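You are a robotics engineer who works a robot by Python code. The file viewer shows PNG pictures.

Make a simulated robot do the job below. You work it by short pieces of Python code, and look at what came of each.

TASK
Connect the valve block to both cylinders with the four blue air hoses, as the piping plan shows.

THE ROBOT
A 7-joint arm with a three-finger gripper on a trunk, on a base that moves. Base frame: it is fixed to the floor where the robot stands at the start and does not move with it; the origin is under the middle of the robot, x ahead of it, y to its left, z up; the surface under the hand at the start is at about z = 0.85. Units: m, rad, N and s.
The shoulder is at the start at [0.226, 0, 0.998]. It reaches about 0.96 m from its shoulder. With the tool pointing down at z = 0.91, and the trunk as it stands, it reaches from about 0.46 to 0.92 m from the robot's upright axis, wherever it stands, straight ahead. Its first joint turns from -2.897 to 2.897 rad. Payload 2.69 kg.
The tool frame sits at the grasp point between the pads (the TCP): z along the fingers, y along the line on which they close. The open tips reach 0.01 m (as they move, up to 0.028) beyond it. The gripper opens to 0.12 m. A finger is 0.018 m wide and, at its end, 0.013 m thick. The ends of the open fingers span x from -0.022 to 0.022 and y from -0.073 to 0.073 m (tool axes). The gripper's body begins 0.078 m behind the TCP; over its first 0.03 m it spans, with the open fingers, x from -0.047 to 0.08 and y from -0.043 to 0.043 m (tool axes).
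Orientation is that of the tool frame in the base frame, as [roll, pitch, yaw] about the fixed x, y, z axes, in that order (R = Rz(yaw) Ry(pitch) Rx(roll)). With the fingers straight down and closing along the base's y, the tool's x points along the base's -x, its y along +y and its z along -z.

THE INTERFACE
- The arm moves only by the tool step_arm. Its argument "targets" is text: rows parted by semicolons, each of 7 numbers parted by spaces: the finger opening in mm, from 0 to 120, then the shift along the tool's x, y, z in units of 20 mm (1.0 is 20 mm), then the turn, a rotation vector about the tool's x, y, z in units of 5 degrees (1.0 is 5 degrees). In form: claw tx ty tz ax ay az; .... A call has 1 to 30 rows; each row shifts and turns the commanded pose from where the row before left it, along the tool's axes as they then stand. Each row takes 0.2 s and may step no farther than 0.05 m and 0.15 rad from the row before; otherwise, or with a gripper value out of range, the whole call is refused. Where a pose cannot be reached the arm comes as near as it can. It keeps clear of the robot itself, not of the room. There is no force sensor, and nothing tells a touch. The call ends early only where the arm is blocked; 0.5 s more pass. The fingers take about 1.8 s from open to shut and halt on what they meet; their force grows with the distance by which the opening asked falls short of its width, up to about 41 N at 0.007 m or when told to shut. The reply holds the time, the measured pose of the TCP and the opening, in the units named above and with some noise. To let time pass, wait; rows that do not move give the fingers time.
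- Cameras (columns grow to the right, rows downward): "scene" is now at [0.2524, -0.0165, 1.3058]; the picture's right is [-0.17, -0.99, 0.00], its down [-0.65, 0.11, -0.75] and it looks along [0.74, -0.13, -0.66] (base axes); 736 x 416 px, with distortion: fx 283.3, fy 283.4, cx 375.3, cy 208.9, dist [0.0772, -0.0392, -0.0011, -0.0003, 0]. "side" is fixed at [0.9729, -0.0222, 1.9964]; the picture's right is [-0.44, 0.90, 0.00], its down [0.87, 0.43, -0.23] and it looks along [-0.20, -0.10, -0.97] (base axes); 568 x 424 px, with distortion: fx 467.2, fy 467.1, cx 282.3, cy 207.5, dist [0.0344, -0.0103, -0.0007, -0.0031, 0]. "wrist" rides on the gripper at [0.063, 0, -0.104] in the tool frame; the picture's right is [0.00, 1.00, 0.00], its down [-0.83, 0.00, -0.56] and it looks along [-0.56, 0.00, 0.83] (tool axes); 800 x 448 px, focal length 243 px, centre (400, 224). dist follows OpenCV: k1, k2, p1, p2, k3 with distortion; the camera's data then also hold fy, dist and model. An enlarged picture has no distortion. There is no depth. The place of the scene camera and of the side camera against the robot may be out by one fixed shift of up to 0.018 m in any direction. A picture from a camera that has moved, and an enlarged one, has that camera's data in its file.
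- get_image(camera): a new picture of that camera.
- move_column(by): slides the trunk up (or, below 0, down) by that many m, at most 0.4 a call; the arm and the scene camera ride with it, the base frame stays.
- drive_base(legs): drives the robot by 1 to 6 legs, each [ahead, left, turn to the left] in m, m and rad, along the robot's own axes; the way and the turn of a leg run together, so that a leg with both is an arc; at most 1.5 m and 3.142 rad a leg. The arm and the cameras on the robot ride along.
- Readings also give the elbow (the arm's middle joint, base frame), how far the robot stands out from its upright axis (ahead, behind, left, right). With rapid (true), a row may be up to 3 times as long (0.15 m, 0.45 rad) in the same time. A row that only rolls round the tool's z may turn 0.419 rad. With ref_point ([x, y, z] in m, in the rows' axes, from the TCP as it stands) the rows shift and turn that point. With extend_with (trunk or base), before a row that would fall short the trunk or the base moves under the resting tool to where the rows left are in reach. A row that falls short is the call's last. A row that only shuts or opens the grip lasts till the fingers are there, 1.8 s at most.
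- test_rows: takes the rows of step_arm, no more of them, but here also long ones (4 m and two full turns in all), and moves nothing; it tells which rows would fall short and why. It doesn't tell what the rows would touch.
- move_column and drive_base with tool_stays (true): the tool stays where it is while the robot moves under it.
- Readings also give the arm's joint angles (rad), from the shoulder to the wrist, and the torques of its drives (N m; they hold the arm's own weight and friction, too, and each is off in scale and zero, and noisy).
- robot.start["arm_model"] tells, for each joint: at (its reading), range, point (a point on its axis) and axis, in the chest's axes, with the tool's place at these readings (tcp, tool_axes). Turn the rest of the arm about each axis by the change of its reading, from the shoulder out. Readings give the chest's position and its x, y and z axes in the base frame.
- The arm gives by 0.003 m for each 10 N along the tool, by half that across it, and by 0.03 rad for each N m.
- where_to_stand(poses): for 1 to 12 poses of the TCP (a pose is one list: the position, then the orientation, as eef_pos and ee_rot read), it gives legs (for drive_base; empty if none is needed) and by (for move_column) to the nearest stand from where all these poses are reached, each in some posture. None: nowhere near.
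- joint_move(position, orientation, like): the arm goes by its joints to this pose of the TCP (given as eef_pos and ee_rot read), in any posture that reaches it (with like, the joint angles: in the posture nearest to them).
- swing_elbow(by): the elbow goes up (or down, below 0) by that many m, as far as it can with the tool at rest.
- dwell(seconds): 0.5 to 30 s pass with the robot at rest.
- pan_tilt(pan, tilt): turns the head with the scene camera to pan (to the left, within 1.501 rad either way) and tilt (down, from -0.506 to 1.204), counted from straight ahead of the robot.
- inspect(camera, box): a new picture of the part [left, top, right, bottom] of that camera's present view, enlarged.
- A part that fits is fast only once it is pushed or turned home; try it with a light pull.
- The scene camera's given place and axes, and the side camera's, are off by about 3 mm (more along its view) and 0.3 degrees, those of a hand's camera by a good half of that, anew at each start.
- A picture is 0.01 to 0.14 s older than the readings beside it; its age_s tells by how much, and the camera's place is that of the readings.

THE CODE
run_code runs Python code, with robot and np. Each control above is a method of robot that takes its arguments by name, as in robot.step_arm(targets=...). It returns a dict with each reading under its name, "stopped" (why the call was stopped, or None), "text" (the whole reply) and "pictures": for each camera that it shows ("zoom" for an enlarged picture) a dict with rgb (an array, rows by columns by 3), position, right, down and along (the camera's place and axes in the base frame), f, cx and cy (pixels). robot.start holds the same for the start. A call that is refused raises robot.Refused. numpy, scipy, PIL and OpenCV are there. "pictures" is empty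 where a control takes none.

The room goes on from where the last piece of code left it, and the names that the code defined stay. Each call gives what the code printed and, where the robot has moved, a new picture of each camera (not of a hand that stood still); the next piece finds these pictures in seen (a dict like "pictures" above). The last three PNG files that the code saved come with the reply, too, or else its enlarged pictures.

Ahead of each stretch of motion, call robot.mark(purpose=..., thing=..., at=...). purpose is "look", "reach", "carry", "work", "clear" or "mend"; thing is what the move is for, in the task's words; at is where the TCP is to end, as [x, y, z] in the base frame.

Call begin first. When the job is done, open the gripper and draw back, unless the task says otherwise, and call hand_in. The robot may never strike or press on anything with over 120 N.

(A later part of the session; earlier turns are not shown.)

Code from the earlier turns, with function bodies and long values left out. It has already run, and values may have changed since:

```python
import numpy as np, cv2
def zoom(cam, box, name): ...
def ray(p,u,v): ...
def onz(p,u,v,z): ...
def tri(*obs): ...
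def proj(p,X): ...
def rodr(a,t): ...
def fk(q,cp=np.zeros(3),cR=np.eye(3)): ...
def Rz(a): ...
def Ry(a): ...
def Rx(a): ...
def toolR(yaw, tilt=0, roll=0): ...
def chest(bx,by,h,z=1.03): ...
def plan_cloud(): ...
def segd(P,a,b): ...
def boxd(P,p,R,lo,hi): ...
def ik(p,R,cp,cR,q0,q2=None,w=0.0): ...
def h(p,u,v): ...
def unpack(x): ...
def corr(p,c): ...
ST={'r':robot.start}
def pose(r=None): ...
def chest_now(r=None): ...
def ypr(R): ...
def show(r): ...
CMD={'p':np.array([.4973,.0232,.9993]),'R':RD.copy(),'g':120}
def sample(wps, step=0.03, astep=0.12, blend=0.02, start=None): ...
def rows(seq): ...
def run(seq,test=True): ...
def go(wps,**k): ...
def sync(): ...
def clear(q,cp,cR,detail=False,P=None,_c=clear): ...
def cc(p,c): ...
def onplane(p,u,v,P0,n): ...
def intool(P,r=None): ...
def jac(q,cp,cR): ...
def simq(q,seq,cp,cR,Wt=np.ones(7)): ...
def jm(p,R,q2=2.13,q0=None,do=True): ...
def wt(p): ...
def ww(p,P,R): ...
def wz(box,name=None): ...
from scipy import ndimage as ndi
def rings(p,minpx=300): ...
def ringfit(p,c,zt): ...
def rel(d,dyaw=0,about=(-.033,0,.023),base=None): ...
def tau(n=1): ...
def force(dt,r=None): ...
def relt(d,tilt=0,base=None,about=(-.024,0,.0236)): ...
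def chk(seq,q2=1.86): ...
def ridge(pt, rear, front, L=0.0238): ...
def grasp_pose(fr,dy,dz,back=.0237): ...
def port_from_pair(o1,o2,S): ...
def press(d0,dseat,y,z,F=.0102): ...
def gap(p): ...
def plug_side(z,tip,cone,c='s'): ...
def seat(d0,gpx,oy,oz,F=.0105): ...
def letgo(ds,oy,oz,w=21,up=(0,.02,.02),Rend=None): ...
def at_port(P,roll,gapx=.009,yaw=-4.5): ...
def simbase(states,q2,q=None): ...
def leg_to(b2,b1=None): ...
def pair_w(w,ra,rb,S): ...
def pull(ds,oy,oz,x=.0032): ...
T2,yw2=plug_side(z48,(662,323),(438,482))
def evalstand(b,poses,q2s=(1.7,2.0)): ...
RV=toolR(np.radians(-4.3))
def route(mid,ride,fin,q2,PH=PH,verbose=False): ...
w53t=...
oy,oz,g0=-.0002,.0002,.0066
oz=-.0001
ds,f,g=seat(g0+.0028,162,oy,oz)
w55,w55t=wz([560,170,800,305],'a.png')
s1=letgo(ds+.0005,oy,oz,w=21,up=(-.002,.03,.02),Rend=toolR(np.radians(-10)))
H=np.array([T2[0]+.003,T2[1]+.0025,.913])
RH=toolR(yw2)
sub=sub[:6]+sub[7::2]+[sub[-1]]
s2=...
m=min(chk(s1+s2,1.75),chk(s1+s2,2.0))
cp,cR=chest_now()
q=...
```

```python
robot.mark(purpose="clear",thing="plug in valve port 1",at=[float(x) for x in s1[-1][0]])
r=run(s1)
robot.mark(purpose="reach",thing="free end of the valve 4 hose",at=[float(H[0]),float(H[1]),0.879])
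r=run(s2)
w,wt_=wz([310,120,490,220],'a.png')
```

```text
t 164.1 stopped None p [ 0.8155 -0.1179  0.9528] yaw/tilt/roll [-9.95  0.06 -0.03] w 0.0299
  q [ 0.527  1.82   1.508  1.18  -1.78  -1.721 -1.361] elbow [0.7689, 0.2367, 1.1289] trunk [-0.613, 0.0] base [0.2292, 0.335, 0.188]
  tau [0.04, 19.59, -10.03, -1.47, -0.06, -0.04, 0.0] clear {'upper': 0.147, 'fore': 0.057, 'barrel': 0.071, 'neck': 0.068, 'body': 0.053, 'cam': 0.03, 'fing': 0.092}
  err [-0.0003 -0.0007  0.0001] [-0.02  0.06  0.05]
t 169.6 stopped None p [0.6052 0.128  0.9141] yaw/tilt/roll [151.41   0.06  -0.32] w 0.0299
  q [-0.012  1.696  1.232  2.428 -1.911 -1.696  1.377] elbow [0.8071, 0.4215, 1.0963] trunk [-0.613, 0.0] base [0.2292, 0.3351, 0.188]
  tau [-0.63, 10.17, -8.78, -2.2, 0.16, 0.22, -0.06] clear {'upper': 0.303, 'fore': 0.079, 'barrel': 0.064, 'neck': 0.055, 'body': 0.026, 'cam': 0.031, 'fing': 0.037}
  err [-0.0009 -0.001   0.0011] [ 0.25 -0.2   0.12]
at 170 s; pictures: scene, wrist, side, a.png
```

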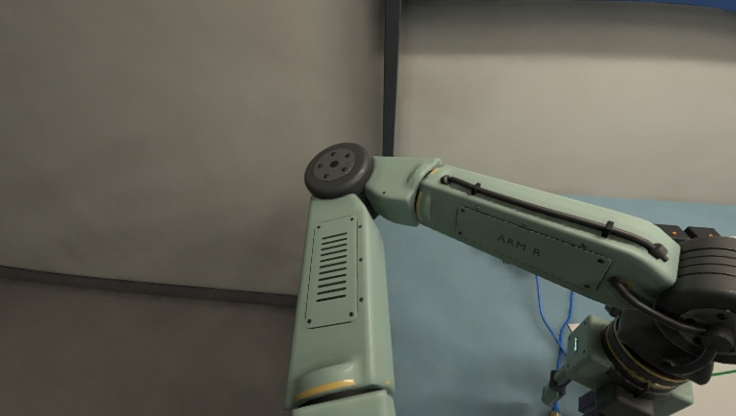

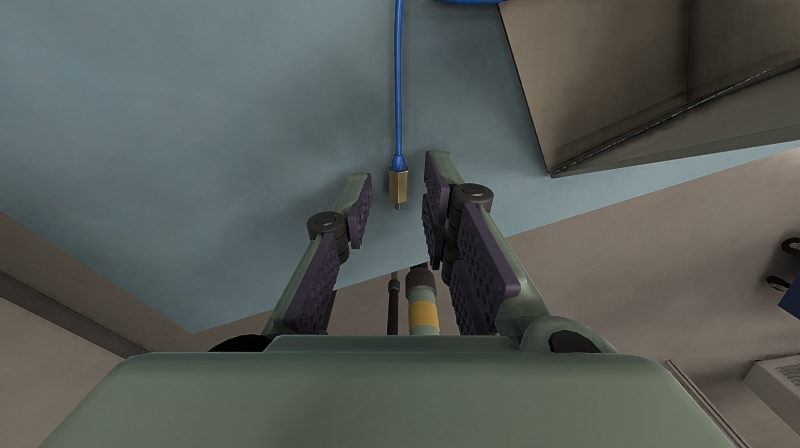

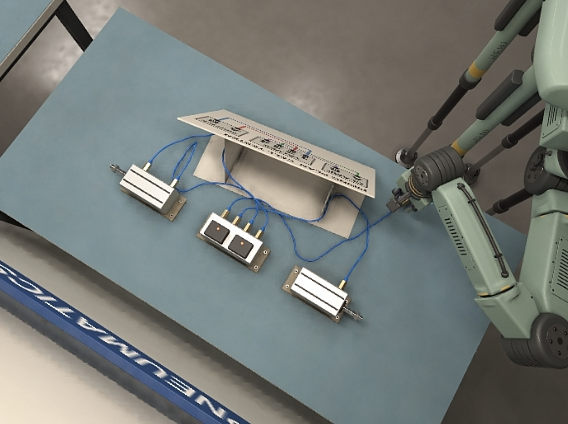

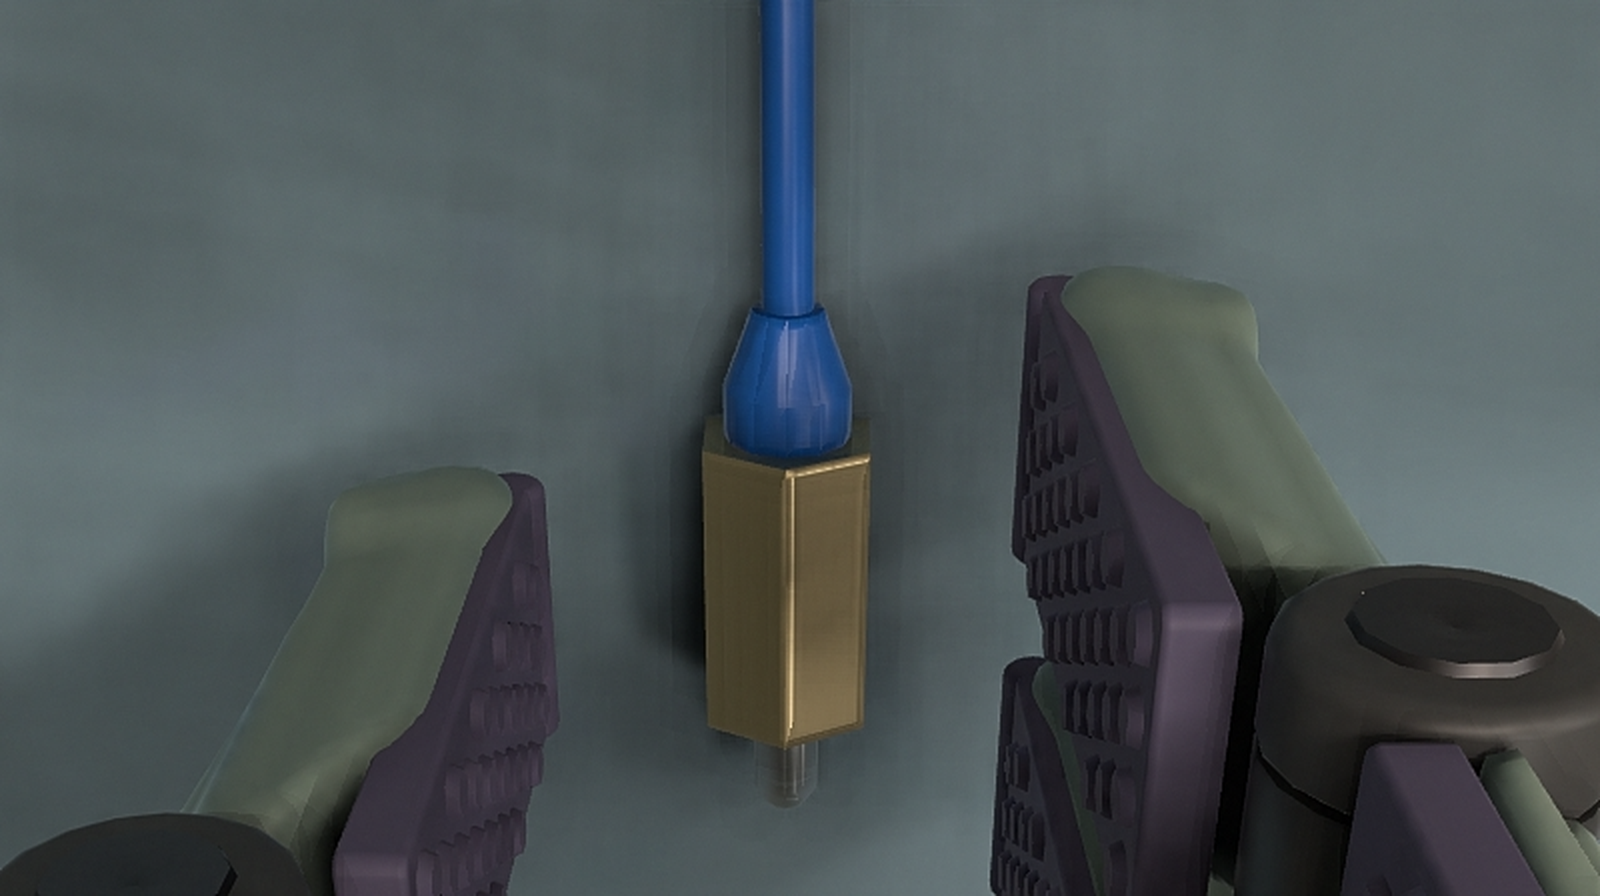

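```python
fr,re,dy=ridge(wt_,(789,470),(786,747)); print(fr,re,dy)
pg,Rg=grasp_pose(fr,dy,np.clip(fr[2]-.0155,.0335,.035)); print(pg,ypr(Rg),pg-CMD['p'])
if np.linalg.norm((pg-CMD['p'])[:2])<.005 and abs(dy)<3:
    r=run(sample([(pg,Rg,28)],step=.02)+[(pg,Rg,0)])
    w,wt_=wz([333,185,467,260],'a.png')
```

```text
[-0.0234  0.0003  0.051 ] [0.0004 0.0005 0.051 ] -0.5692803798787653
[0.6061 0.1284 0.878 ] [150.723   0.      0.   ] [ 0.     -0.0006 -0.035 ]
t 171.5 stopped None p [0.6055 0.1277 0.8799] yaw/tilt/roll [150.84   0.06  -0.26] w 0.015
  q [-0.017  1.665  1.328  2.456 -1.819 -1.655  1.386] elbow [0.8055, 0.4227, 1.0781] trunk [-0.613, 0.0] base [0.2292, 0.335, 0.188]
  tau [-0.32, 10.75, -8.93, -1.68, 0.05, 0.12, -0.02] clear {'upper': 0.304, 'fore': 0.066, 'barrel': 0.051, 'neck': 0.049, 'body': 0.025, 'cam': 0.038, 'fing': 0.036}
  err [-0.0006 -0.0007  0.0019] [ 0.2  -0.18  0.11]
at 172 s; pictures: scene, wrist, side, a.png
```

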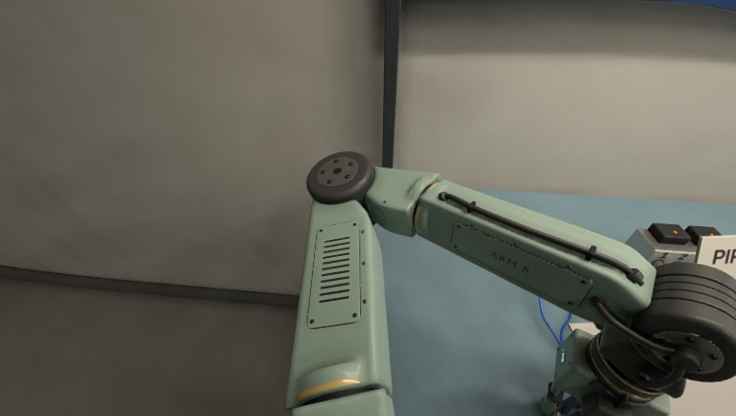

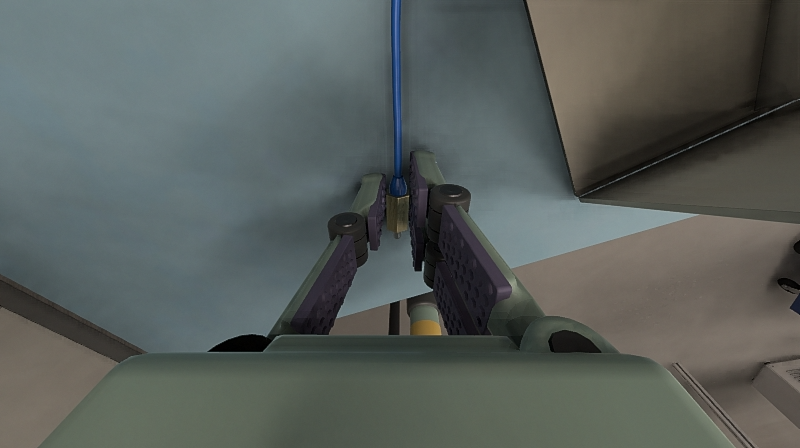

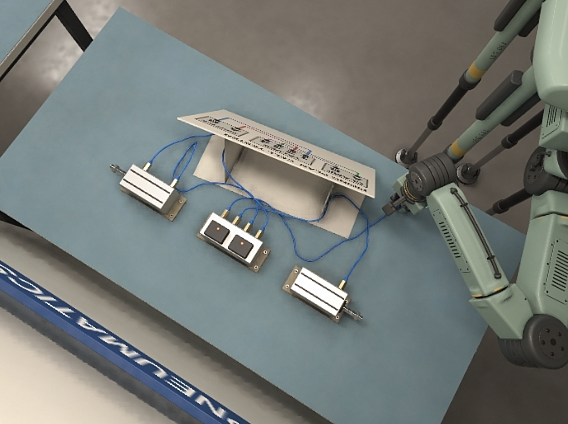

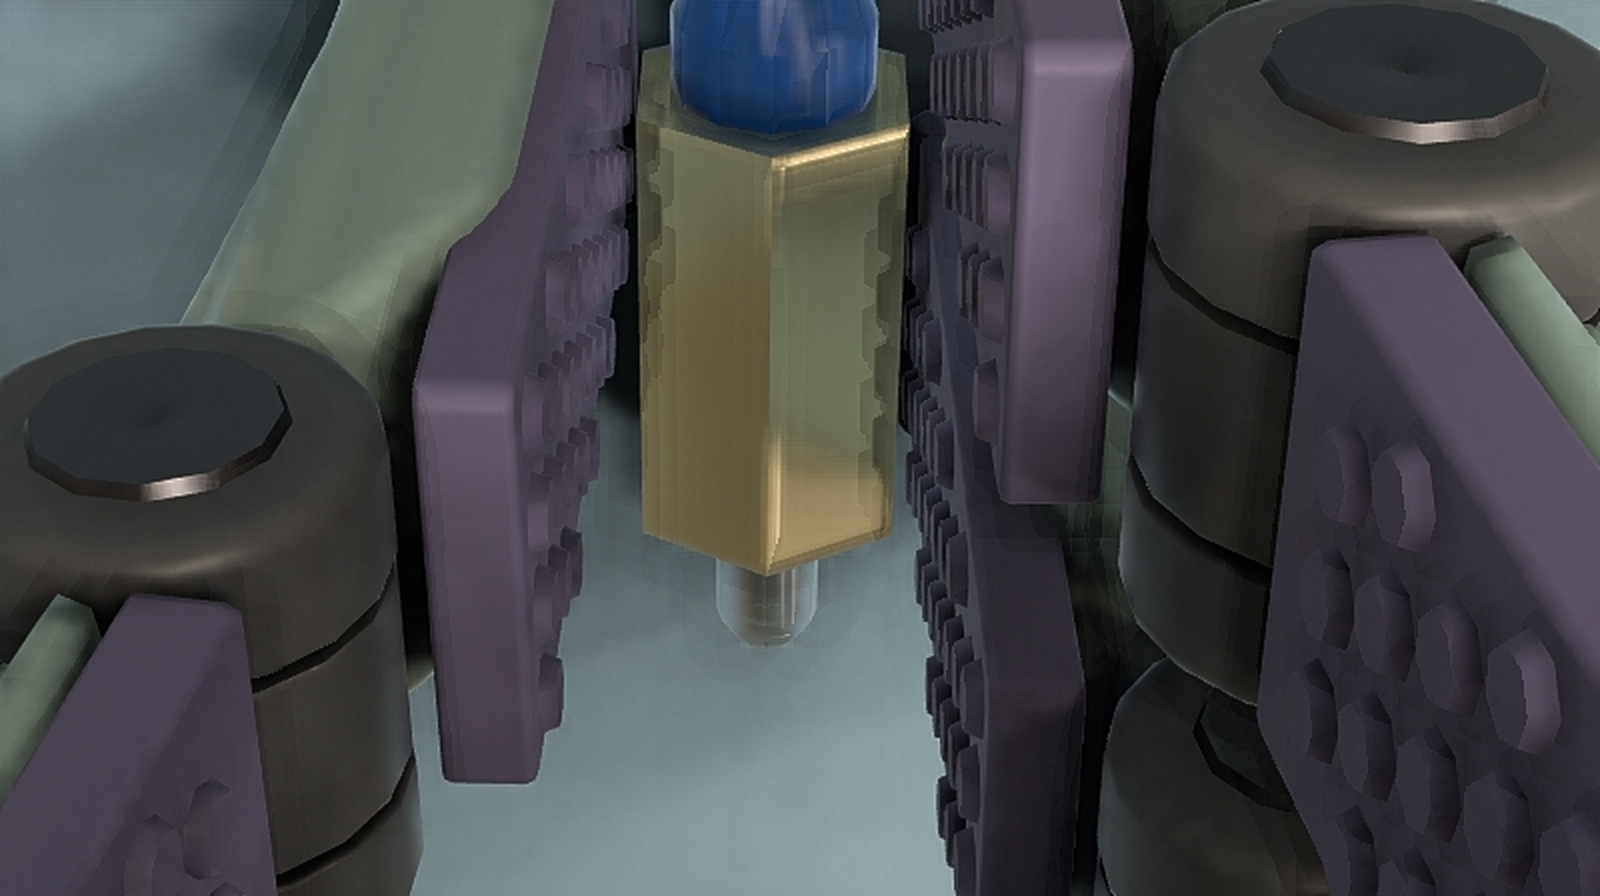

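```python
Bp=np.array([0.8142,0.0002,0.9127])
sq=sample([((.615,.135,.915),toolR(np.radians(-205)),0),((.655,.15,.955),toolR(np.radians(-183)),0),((.765,.135,.975),toolR(np.radians(-118)),0),((.80,.055,.975),toolR(np.radians(-62)),0),((.81,.008,.95),toolR(np.radians(-16)),0),(Bp,RV,0)],step=.03,astep=.14,blend=.02)
m=min(chk(sq,1.7),chk(sq,2.0)); print(len(sq))
cp,cR=chest_now(); q=np.array(ST['r']['joint angles'])
for i,(pp,RR,g) in enumerate(sq):
    q,e=ik(pp,RR,cp,cR,q,q2=1.8); d=clear(q,cp,cR,True); print(i,pp.round(3),ypr(RR)[0].round(0),min(d,key=d.get),min(d.values()),(pp+RR@np.array([-.034,0,.026])).round(3))
robot.mark(purpose="carry",thing="valve 4 hose's free plug to CLAMP port B",at=[float(x) for x in Bp])
if m>.02:
    k=len(sq)-5
    r=run(sq[:k]); z56=zoom('side',[240,150,420,330],'a.png')
```

```text
min clear {'upper': 0.264, 'fore': 0.07, 'barrel': 0.055, 'neck': 0.053, 'body': 0.03, 'cam': 0.033, 'fing': 0.04} end q [ 0.17  1.7   1.4   1.66 -1.72 -1.72 -1.58] 0.0
min clear {'upper': 0.264, 'fore': 0.07, 'barrel': 0.055, 'neck': 0.053, 'body': 0.03, 'cam': 0.033, 'fing': 0.04} end q [ 0.16  2.    1.68  1.66 -1.99 -1.44 -1.5 ] 0.0
28
0 [0.609 0.131 0.892] 152.0 body 0.03 [0.579 0.147 0.866]
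1 [0.618 0.136 0.916] 156.0 body 0.036 [0.587 0.15  0.89 ]
2 [0.632 0.141 0.932] 164.0 body 0.044 [0.599 0.151 0.906]
3 [0.646 0.147 0.946] 172.0 body 0.054 [0.612 0.151 0.92 ]
4 [0.66  0.149 0.955] 180.0 fing 0.06 [0.626 0.149 0.929]
5 [0.673 0.148 0.958] -172.0 fing 0.056 [0.639 0.143 0.932]
6 [0.686 0.146 0.961] -165.0 body 0.05 [0.654 0.137 0.935]
7 [0.699 0.144 0.963] -157.0 body 0.042 [0.668 0.13  0.937]
8 [0.713 0.142 0.965] -149.0 body 0.036 [0.684 0.125 0.939]
9 [0.726 0.14  0.968] -141.0 body 0.037 [0.7   0.119 0.942]
10 [0.739 0.139 0.97 ] -133.0 body 0.05 [0.716 0.114 0.944]
11 [0.752 0.137 0.973] -125.0 body 0.06 [0.733 0.109 0.947]
12 [0.764 0.133 0.975] -118.0 body 0.062 [0.748 0.103 0.949]
13 [0.77  0.123 0.975] -110.0 body 0.052 [0.759 0.091 0.949]
14 [0.775 0.112 0.975] -102.0 body 0.039 [0.768 0.079 0.949]
15 [0.78  0.101 0.975] -94.0 body 0.037 [0.777 0.067 0.949]
16 [0.785 0.09  0.975] -86.0 body 0.047 [0.787 0.056 0.949]
17 [0.79  0.079 0.975] -79.0 body 0.054 [0.796 0.045 0.949]
18 [0.795 0.067 0.975] -71.0 body 0.056 [0.806 0.035 0.949]
19 [0.799 0.057 0.974] -63.0 body 0.053 [0.814 0.027 0.948]
20 [0.801 0.048 0.971] -55.0 body 0.045 [0.821 0.02  0.945]
21 [0.803 0.04  0.967] -47.0 body 0.04 [0.826 0.015 0.941]
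22 [0.805 0.032 0.963] -39.0 body 0.042 [0.831 0.01  0.937]
23 [0.807 0.024 0.959] -32.0 cam 0.033 [0.836 0.006 0.933]
24 [0.808 0.016 0.954] -24.0 cam 0.033 [0.839 0.002 0.928]
25 [0.81  0.009 0.946] -16.0 cam 0.036 [ 0.843 -0.001  0.92 ]
26 [0.813 0.003 0.925] -8.0 cam 0.048 [ 0.846 -0.002  0.899]
27 [0.814 0.    0.913] -4.0 cam 0.047 [ 0.848 -0.002  0.887]
t 176.6 stopped None p [0.8037 0.0313 0.9632] yaw/tilt/roll [-39.45   0.11   0.32] w 0.015
  q [ 0.068  1.927  1.457  1.719 -1.936 -1.63  -0.935] elbow [0.7874, 0.3882, 1.1646] trunk [-0.613, 0.0] base [0.2292, 0.335, 0.188]
  tau [-0.44, 15.46, -10.91, -2.88, 0.11, 0.17, 0.01] clear {'upper': 0.285, 'fore': 0.085, 'barrel': 0.075, 'neck': 0.065, 'body': 0.04, 'cam': 0.041, 'fing': 0.068}
  err [-0.0012 -0.0007  0.0004] [ 0.32 -0.12  0.02]
at 177 s; pictures: scene, wrist, side, a.png
```

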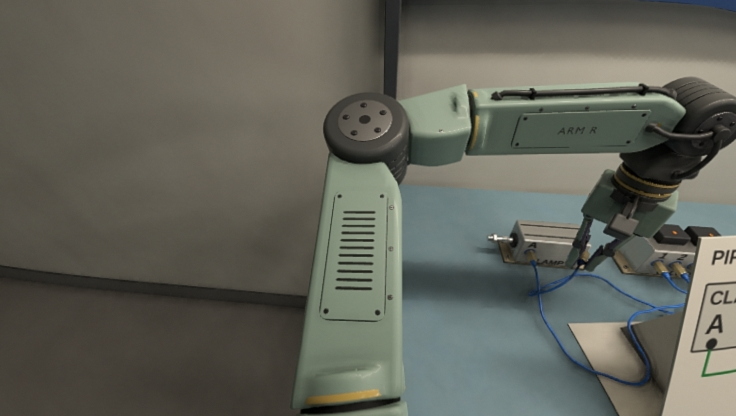

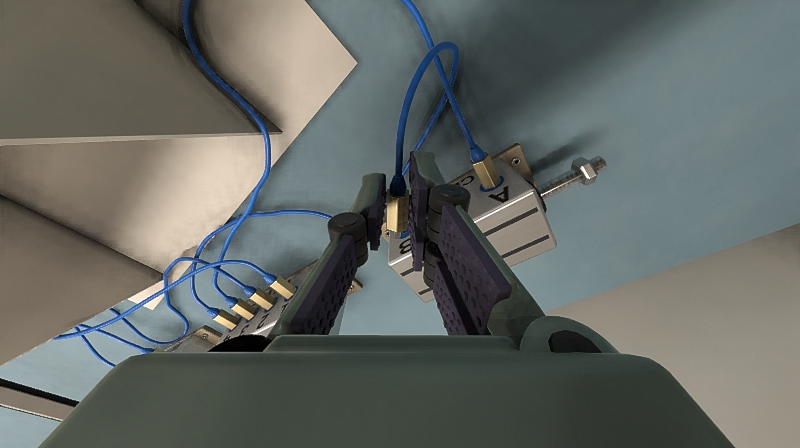

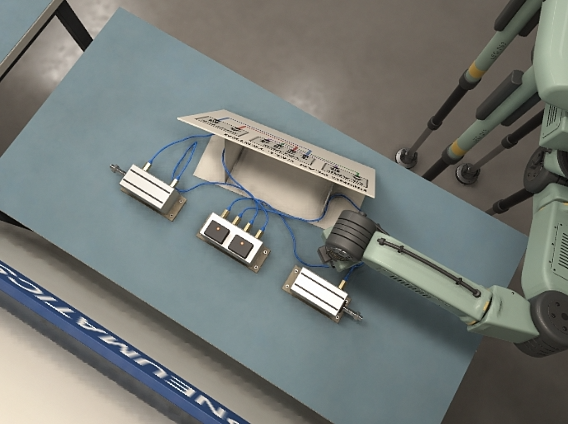

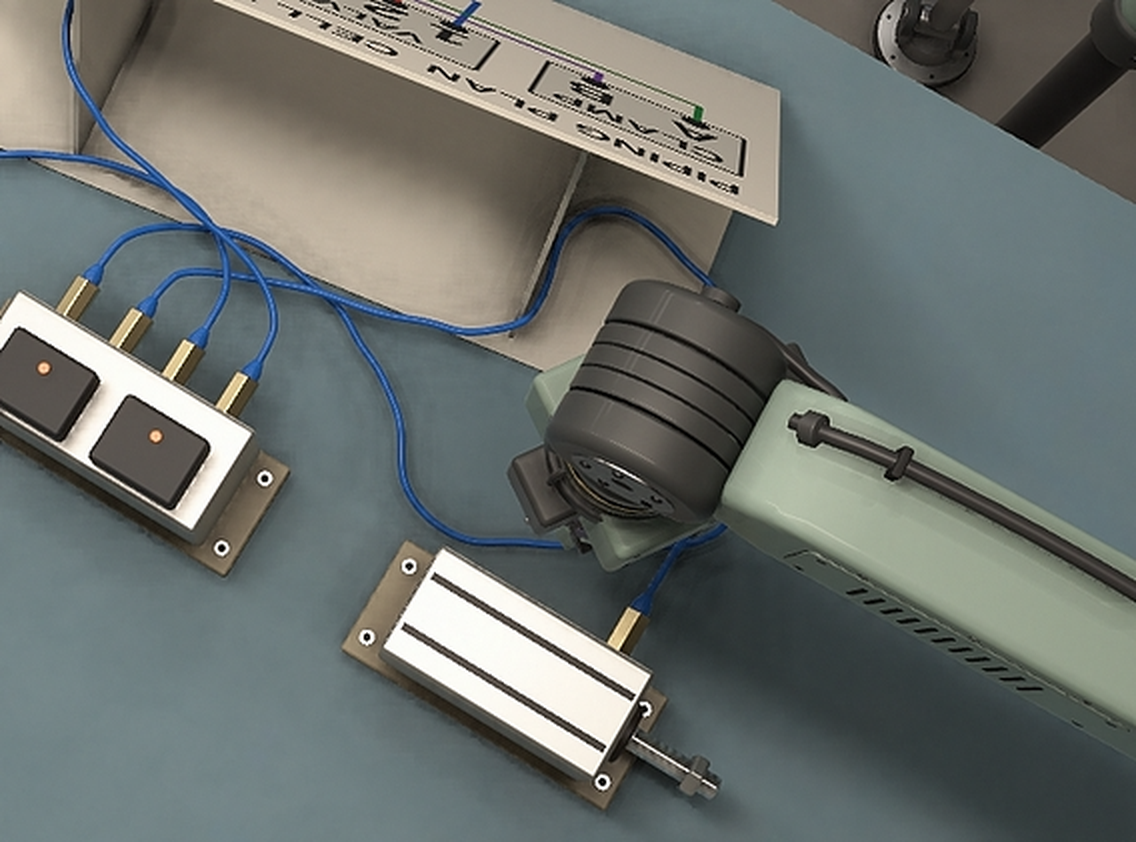

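```python
r=run(sq[k:]); w57,w57t=wz([333,185,467,260],'a.png'); print(rings(w57))
```

```text
t 177.9 stopped None p [ 0.8142 -0.0012  0.9129] yaw/tilt/roll [-4.62  0.17  0.15] w 0.015
  q [ 0.159  1.866  1.553  1.646 -1.869 -1.569 -1.534] elbow [0.7952, 0.3592, 1.142] trunk [-0.613, 0.0] base [0.2292, 0.335, 0.188]
  tau [-0.36, 16.25, -11.56, -1.91, 0.05, 0.18, 0.01] clear {'upper': 0.263, 'fore': 0.071, 'barrel': 0.056, 'neck': 0.074, 'body': 0.068, 'cam': 0.046, 'fing': 0.065}
  err [ 0.     -0.0014  0.0002] [ 0.16  0.16 -0.32]
[(np.float64(398.2), np.float64(378.68), 2475, 11376)]
at 178 s; pictures: scene, wrist, side, a.png
```

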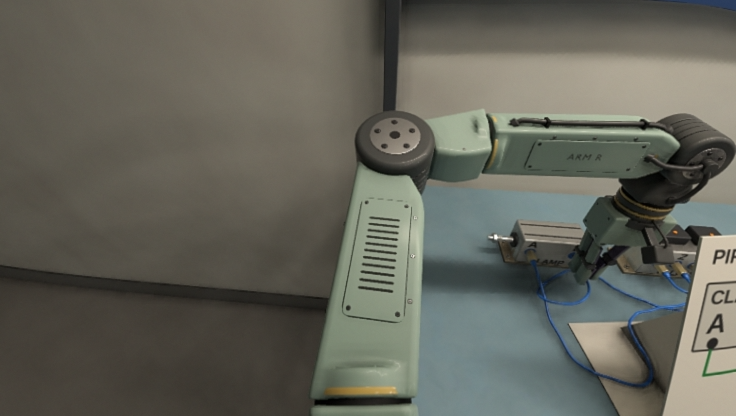

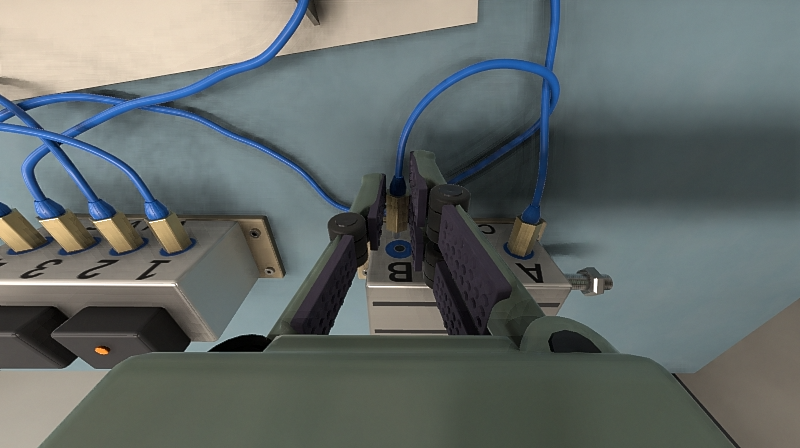

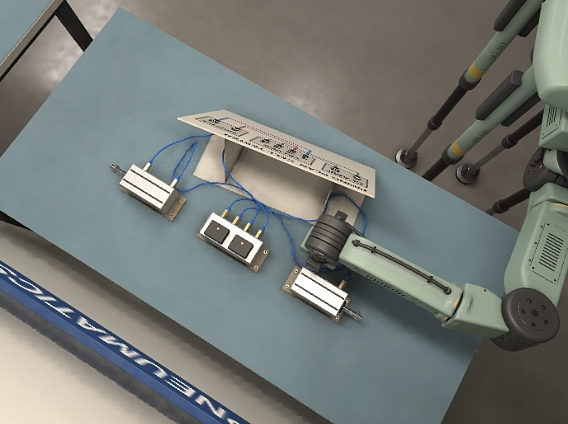

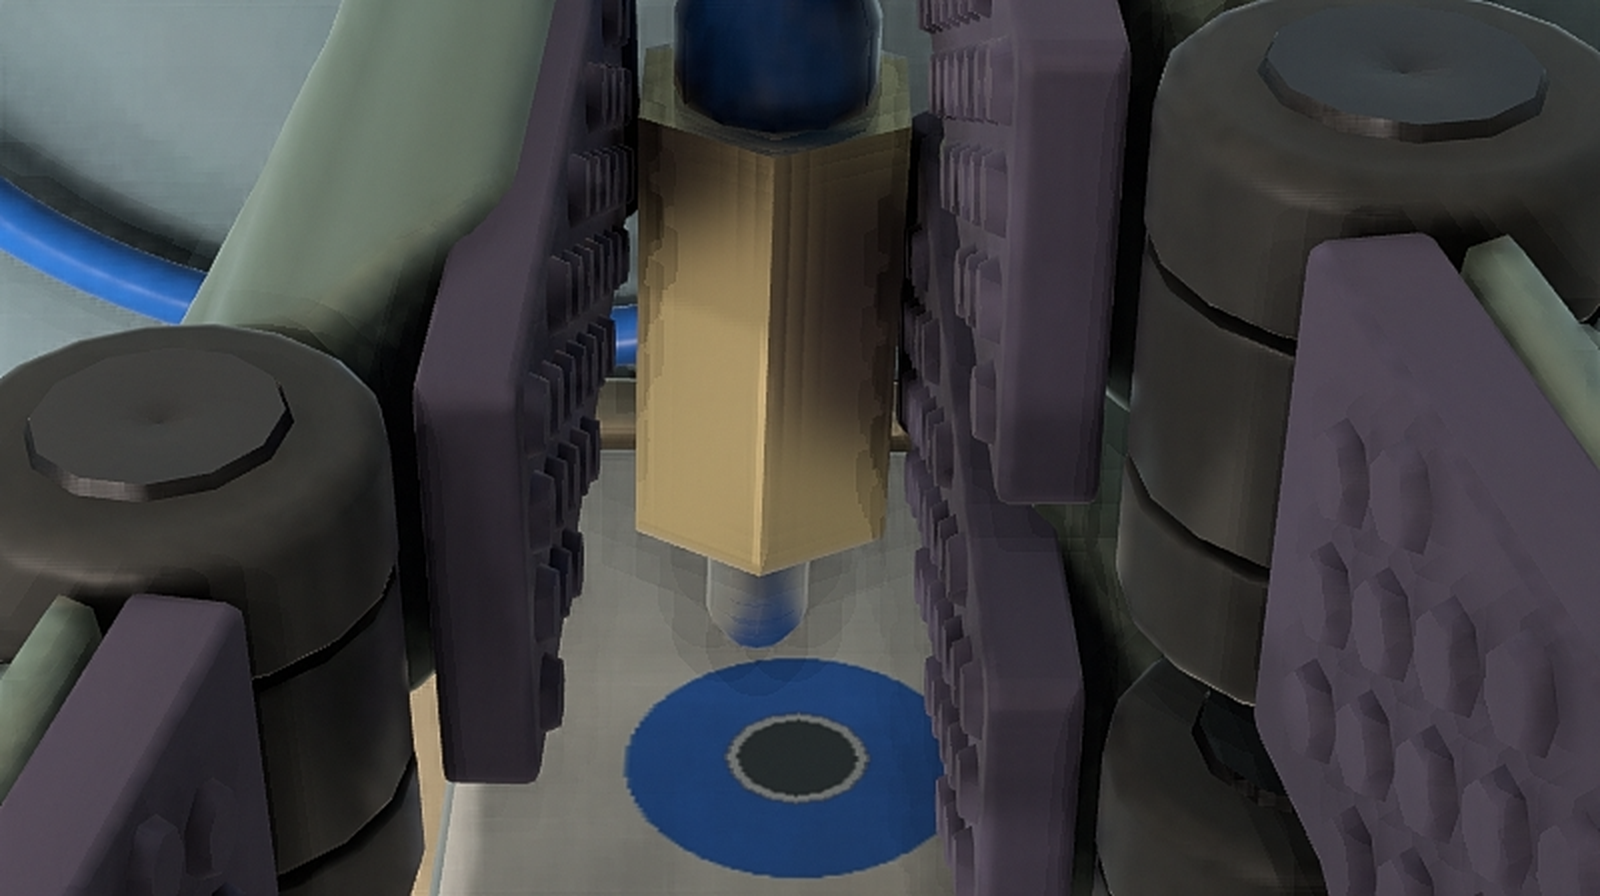

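```python
fr,re,dy=ridge(w57t,(775,155),(761,575)); print(fr,re,dy)
def ringfit(pt):
    im=pt['rgb'].astype(float); b=(im[...,2]-im[...,0])/(im[...,2]+im[...,0]+20)
    u0,v0=max(rings(pt),key=lambda x:x[3])[:2]
    c=onz(pt,u0,v0,.023); out=[]
    for a in np.radians(np.arange(0,360,6)):
        rr=np.linspace(45 if abs(np.cos(a))>.7 else 30,110,300); uu=u0+rr*np.cos(a); vv=v0+rr*np.sin(a)
        ok=vv<im.shape[0]-1; val=ndi.map_coordinates(b,[vv[ok],uu[ok]],order=1); i=np.argmax(val<.24)
        if i==0 or uu[i]>460 or (vv[i]<v0-35 and 345<uu[i]<412): continue
        o,d=ray(pt,uu[i],vv[i]); P=o+d*(c[0]-o[0])/d[0]; out.append(P[1:])
    P=np.array(out); s=np.linalg.lstsq(np.c_[2*P,np.ones(len(P))],(P**2).sum(1),rcond=None)[0]
    return c,np.sqrt(s[2]+s[0]**2+s[1]**2),len(P)
c1,r1,n1=ringfit(w53t); c2,r2,n2=ringfit(w57t); print(c1,r1,n1,c2,r2,n2)
o=w57t['position']; print('port B scaled',o+(c2-o)*r1/r2)
print('tip y',onz(*h(w57t,757,620),.023),onz(*h(w53t,764,612),.023))
```

```text
[-0.0237 -0.0005  0.015 ] [0.0001 0.0002 0.015 ] -1.7917933315683128
[-0.0406 -0.0007  0.023 ] 0.009572520404322474 44 [-0.0422  0.0013  0.023 ] 0.009546510320514118 38
port B scaled [-0.0425  0.0013  0.0233]
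tip y [-0.0325 -0.0009  0.023 ] [-0.032  -0.0005  0.023 ]
at 178 s; pictures: none, as the robot has not moved
```

```python
robot.mark(purpose="work",thing="push the hose's plug into CLAMP port B",at=[0.833,0.001,0.913])
T0=tau(); B=(CMD['p'].copy(),CMD['R'].copy())
oy,oz,g0=.0021,0.0,.0078
r=run([(*rel([-.0035,oy,oz],base=B),0),(*rel([-g0+.0008,oy,oz],base=B),0),(*rel([-g0-.0028,oy,oz],base=B),0)])
print(force(tau()-T0)); w,_=wz([333,185,467,260],'a.png'); print(gap(w))
```

```text
t 178.8 stopped None p [0.8239 0.0005 0.9152] yaw/tilt/roll [-4.68  0.11  0.21] w 0.015
  q [ 0.155  1.861  1.553  1.621 -1.866 -1.578 -1.504] elbow [0.7967, 0.3578, 1.1351] trunk [-0.613, 0.0] base [0.2291, 0.335, 0.188]
  tau [-0.58, 16.49, -10.75, -3.09, 0.53, 0.04, -0.08] clear {'upper': 0.264, 'fore': 0.08, 'barrel': 0.066, 'neck': 0.084, 'body': 0.078, 'cam': 0.056, 'fing': 0.075}
  err [-0.001  -0.001   0.0025] [ 0.21  0.1  -0.38]
[-1.9  0.5  0.6]
(np.int64(578), np.int64(730), np.int64(152))
at 179 s; pictures: scene, wrist, side, a.png
```

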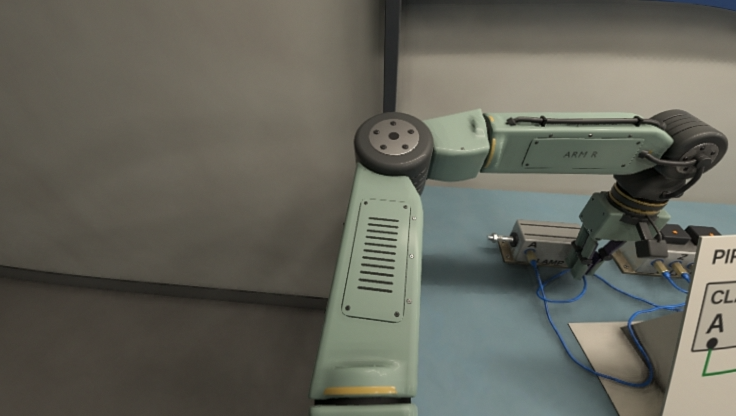

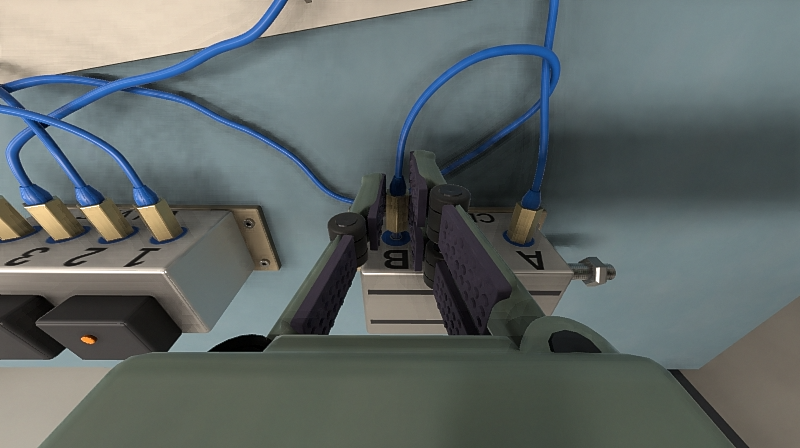

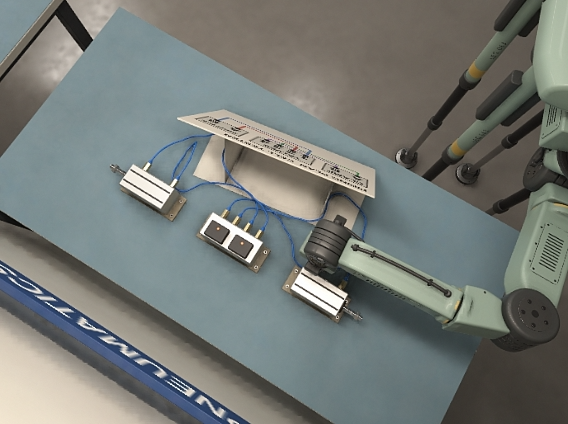

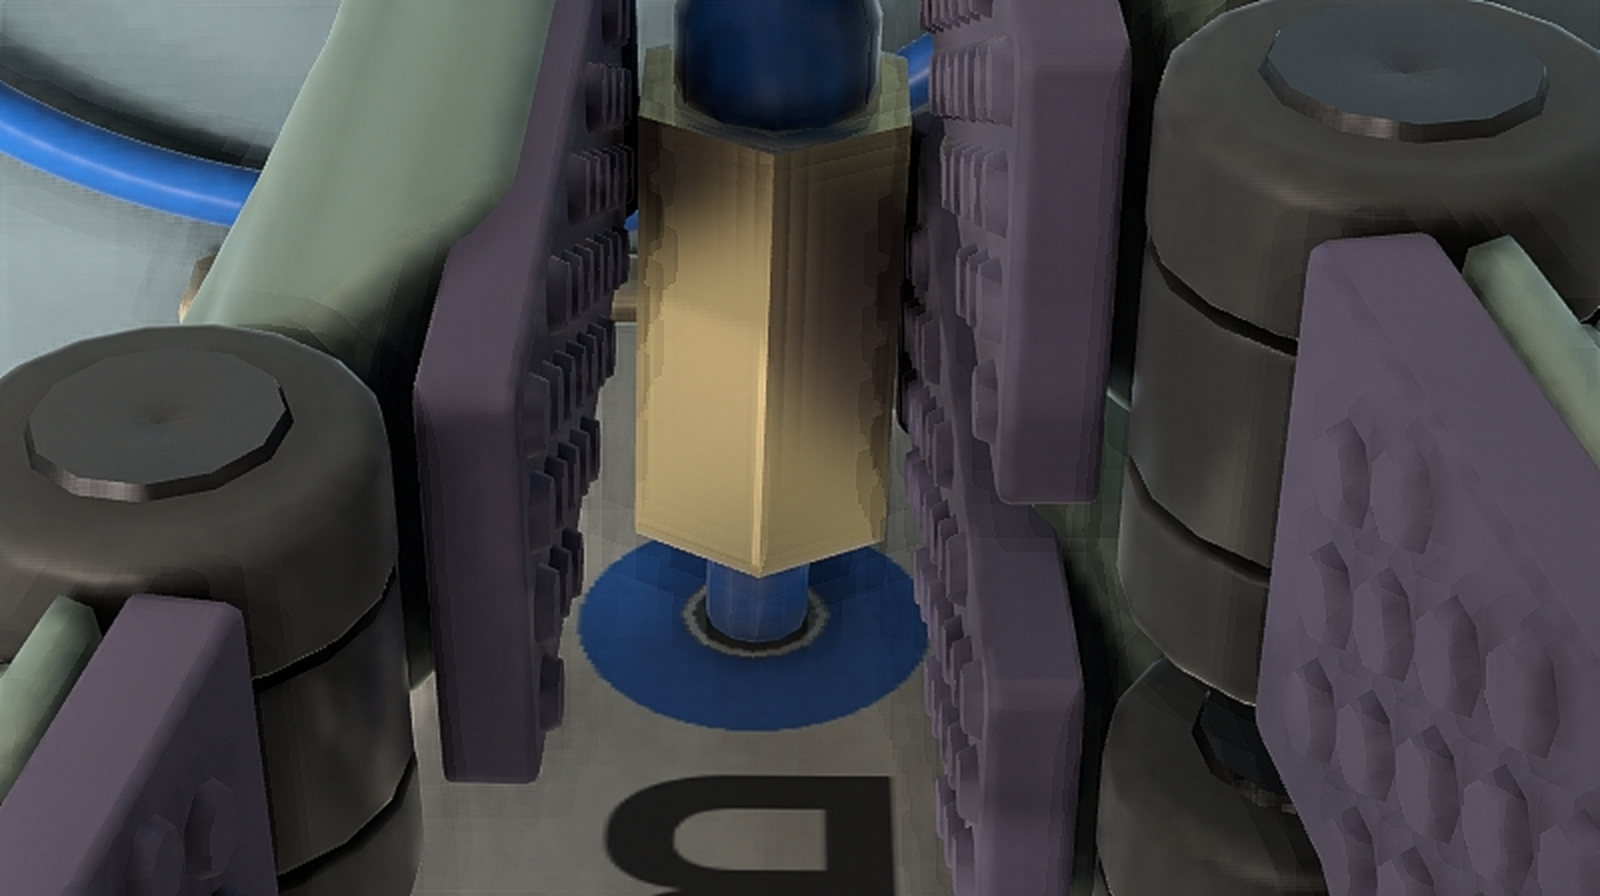

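```python
oy=.0019
ds,f,g=seat(g0+.0028,153,oy,oz)
```

```text
t 180.2 stopped None p [ 0.8322 -0.0006  0.9146] yaw/tilt/roll [-4.73  0.11 -0.03] w 0.015
  q [ 0.159  1.864  1.566  1.597 -1.868 -1.569 -1.48 ] elbow [0.7959, 0.3596, 1.1389] trunk [-0.613, 0.0] base [0.229, 0.3351, 0.188]
  tau [-6.47, 18.31, -8.78, -9.29, 5.3, 0.65, -0.02] clear {'upper': 0.262, 'fore': 0.086, 'barrel': 0.072, 'neck': 0.091, 'body': 0.085, 'cam': 0.061, 'fing': 0.082}
  err [-0.01   -0.0014  0.0024] [ 0.06  1.21 -0.43]
pressed [-20.4  -0.3   2.3] (np.int64(576), np.int64(606), np.int64(30))
at 180 s; pictures: scene, wrist, side, a.png
```

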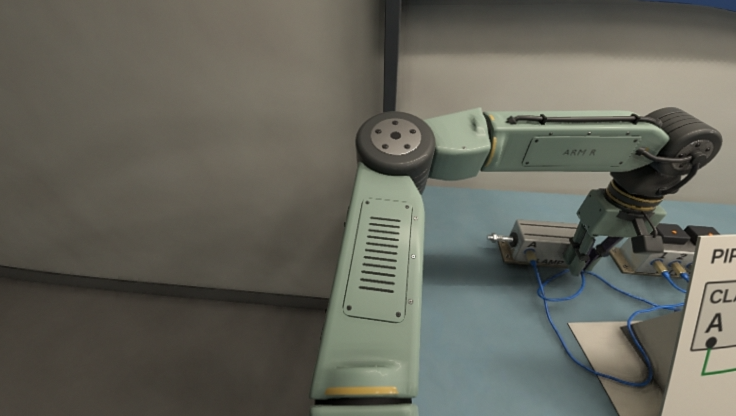

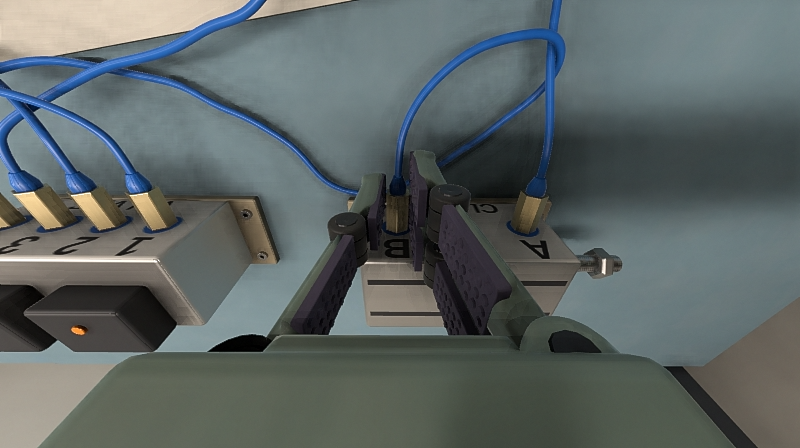

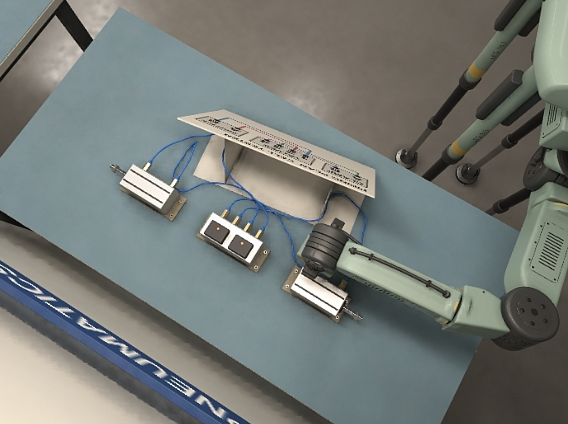

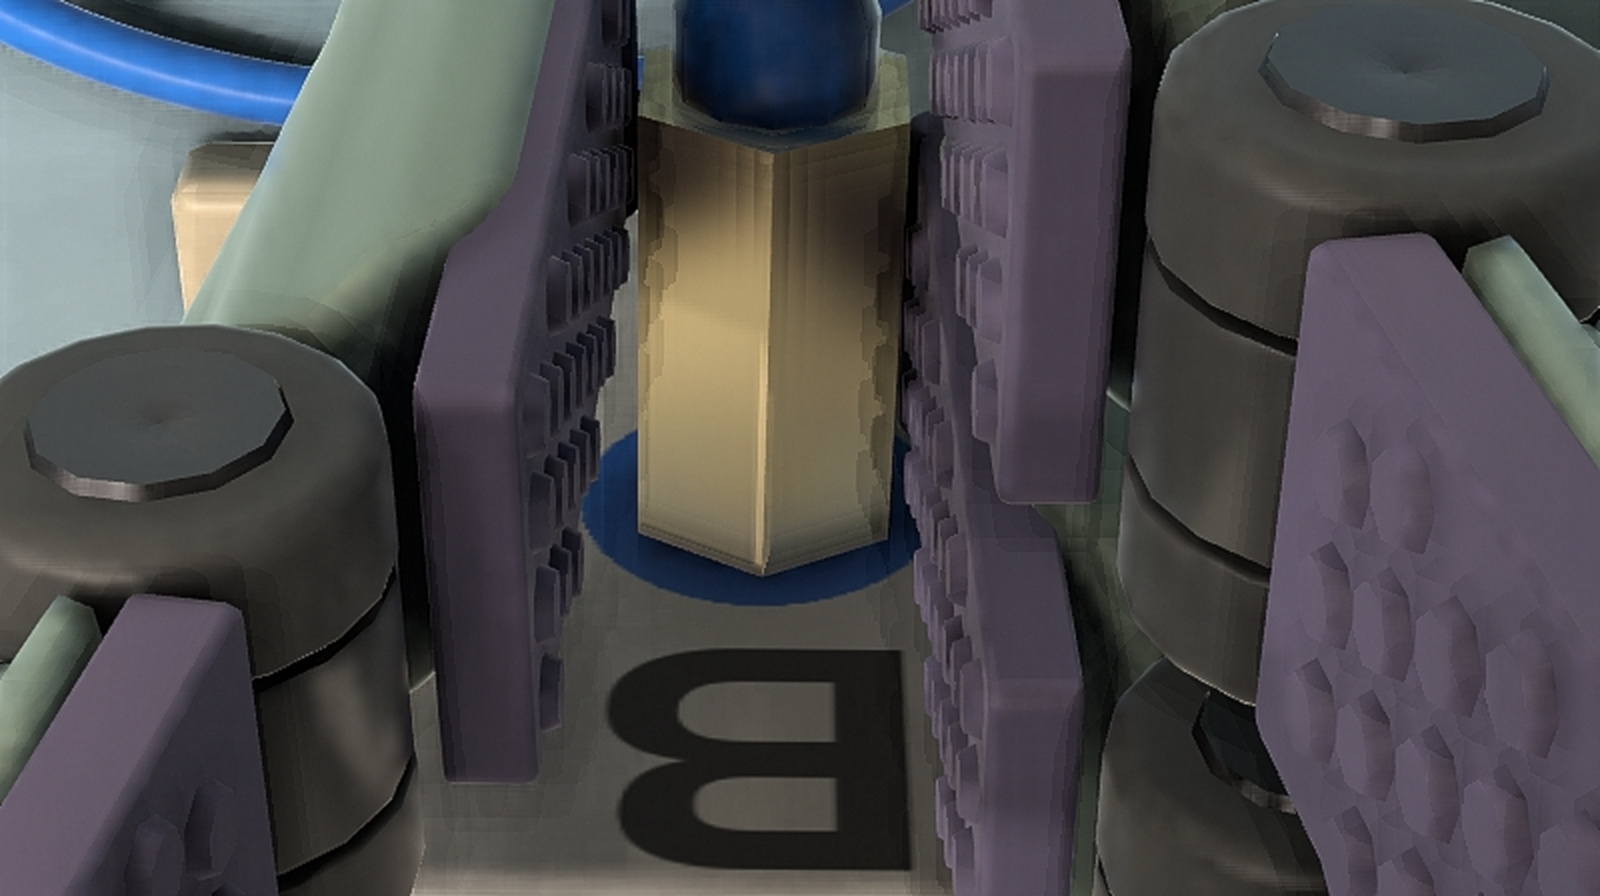

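```python
robot.mark(purpose="work",thing="light pull on the plug in CLAMP port B",at=[0.83,0.001,0.913])
f,g=pull(ds,oy,oz,x=.0024)
w58,_=wz([0,150,220,274],'a.png')
```

```text
t 180.7 stopped None p [ 0.832  -0.0006  0.9144] yaw/tilt/roll [-4.28 -0.23 -0.32] w 0.015
  q [ 0.154  1.864  1.56   1.609 -1.861 -1.566 -1.496] elbow [0.7974, 0.363, 1.1382] trunk [-0.613, 0.0] base [0.2295, 0.335, 0.188]
  tau [-0.93, 15.2, -10.05, -0.84, -0.62, -0.7, -0.07] clear {'upper': 0.264, 'fore': 0.085, 'barrel': 0.071, 'neck': 0.091, 'body': 0.085, 'cam': 0.061, 'fing': 0.083}
  err [ 0.0023 -0.0015  0.0017] [-0.34 -0.3   0.03]
pulled [2.5 3.2 2.1] (np.int64(576), np.int64(608), np.int64(32))
at 181 s; pictures: scene, wrist, side, b.png, a.png
```

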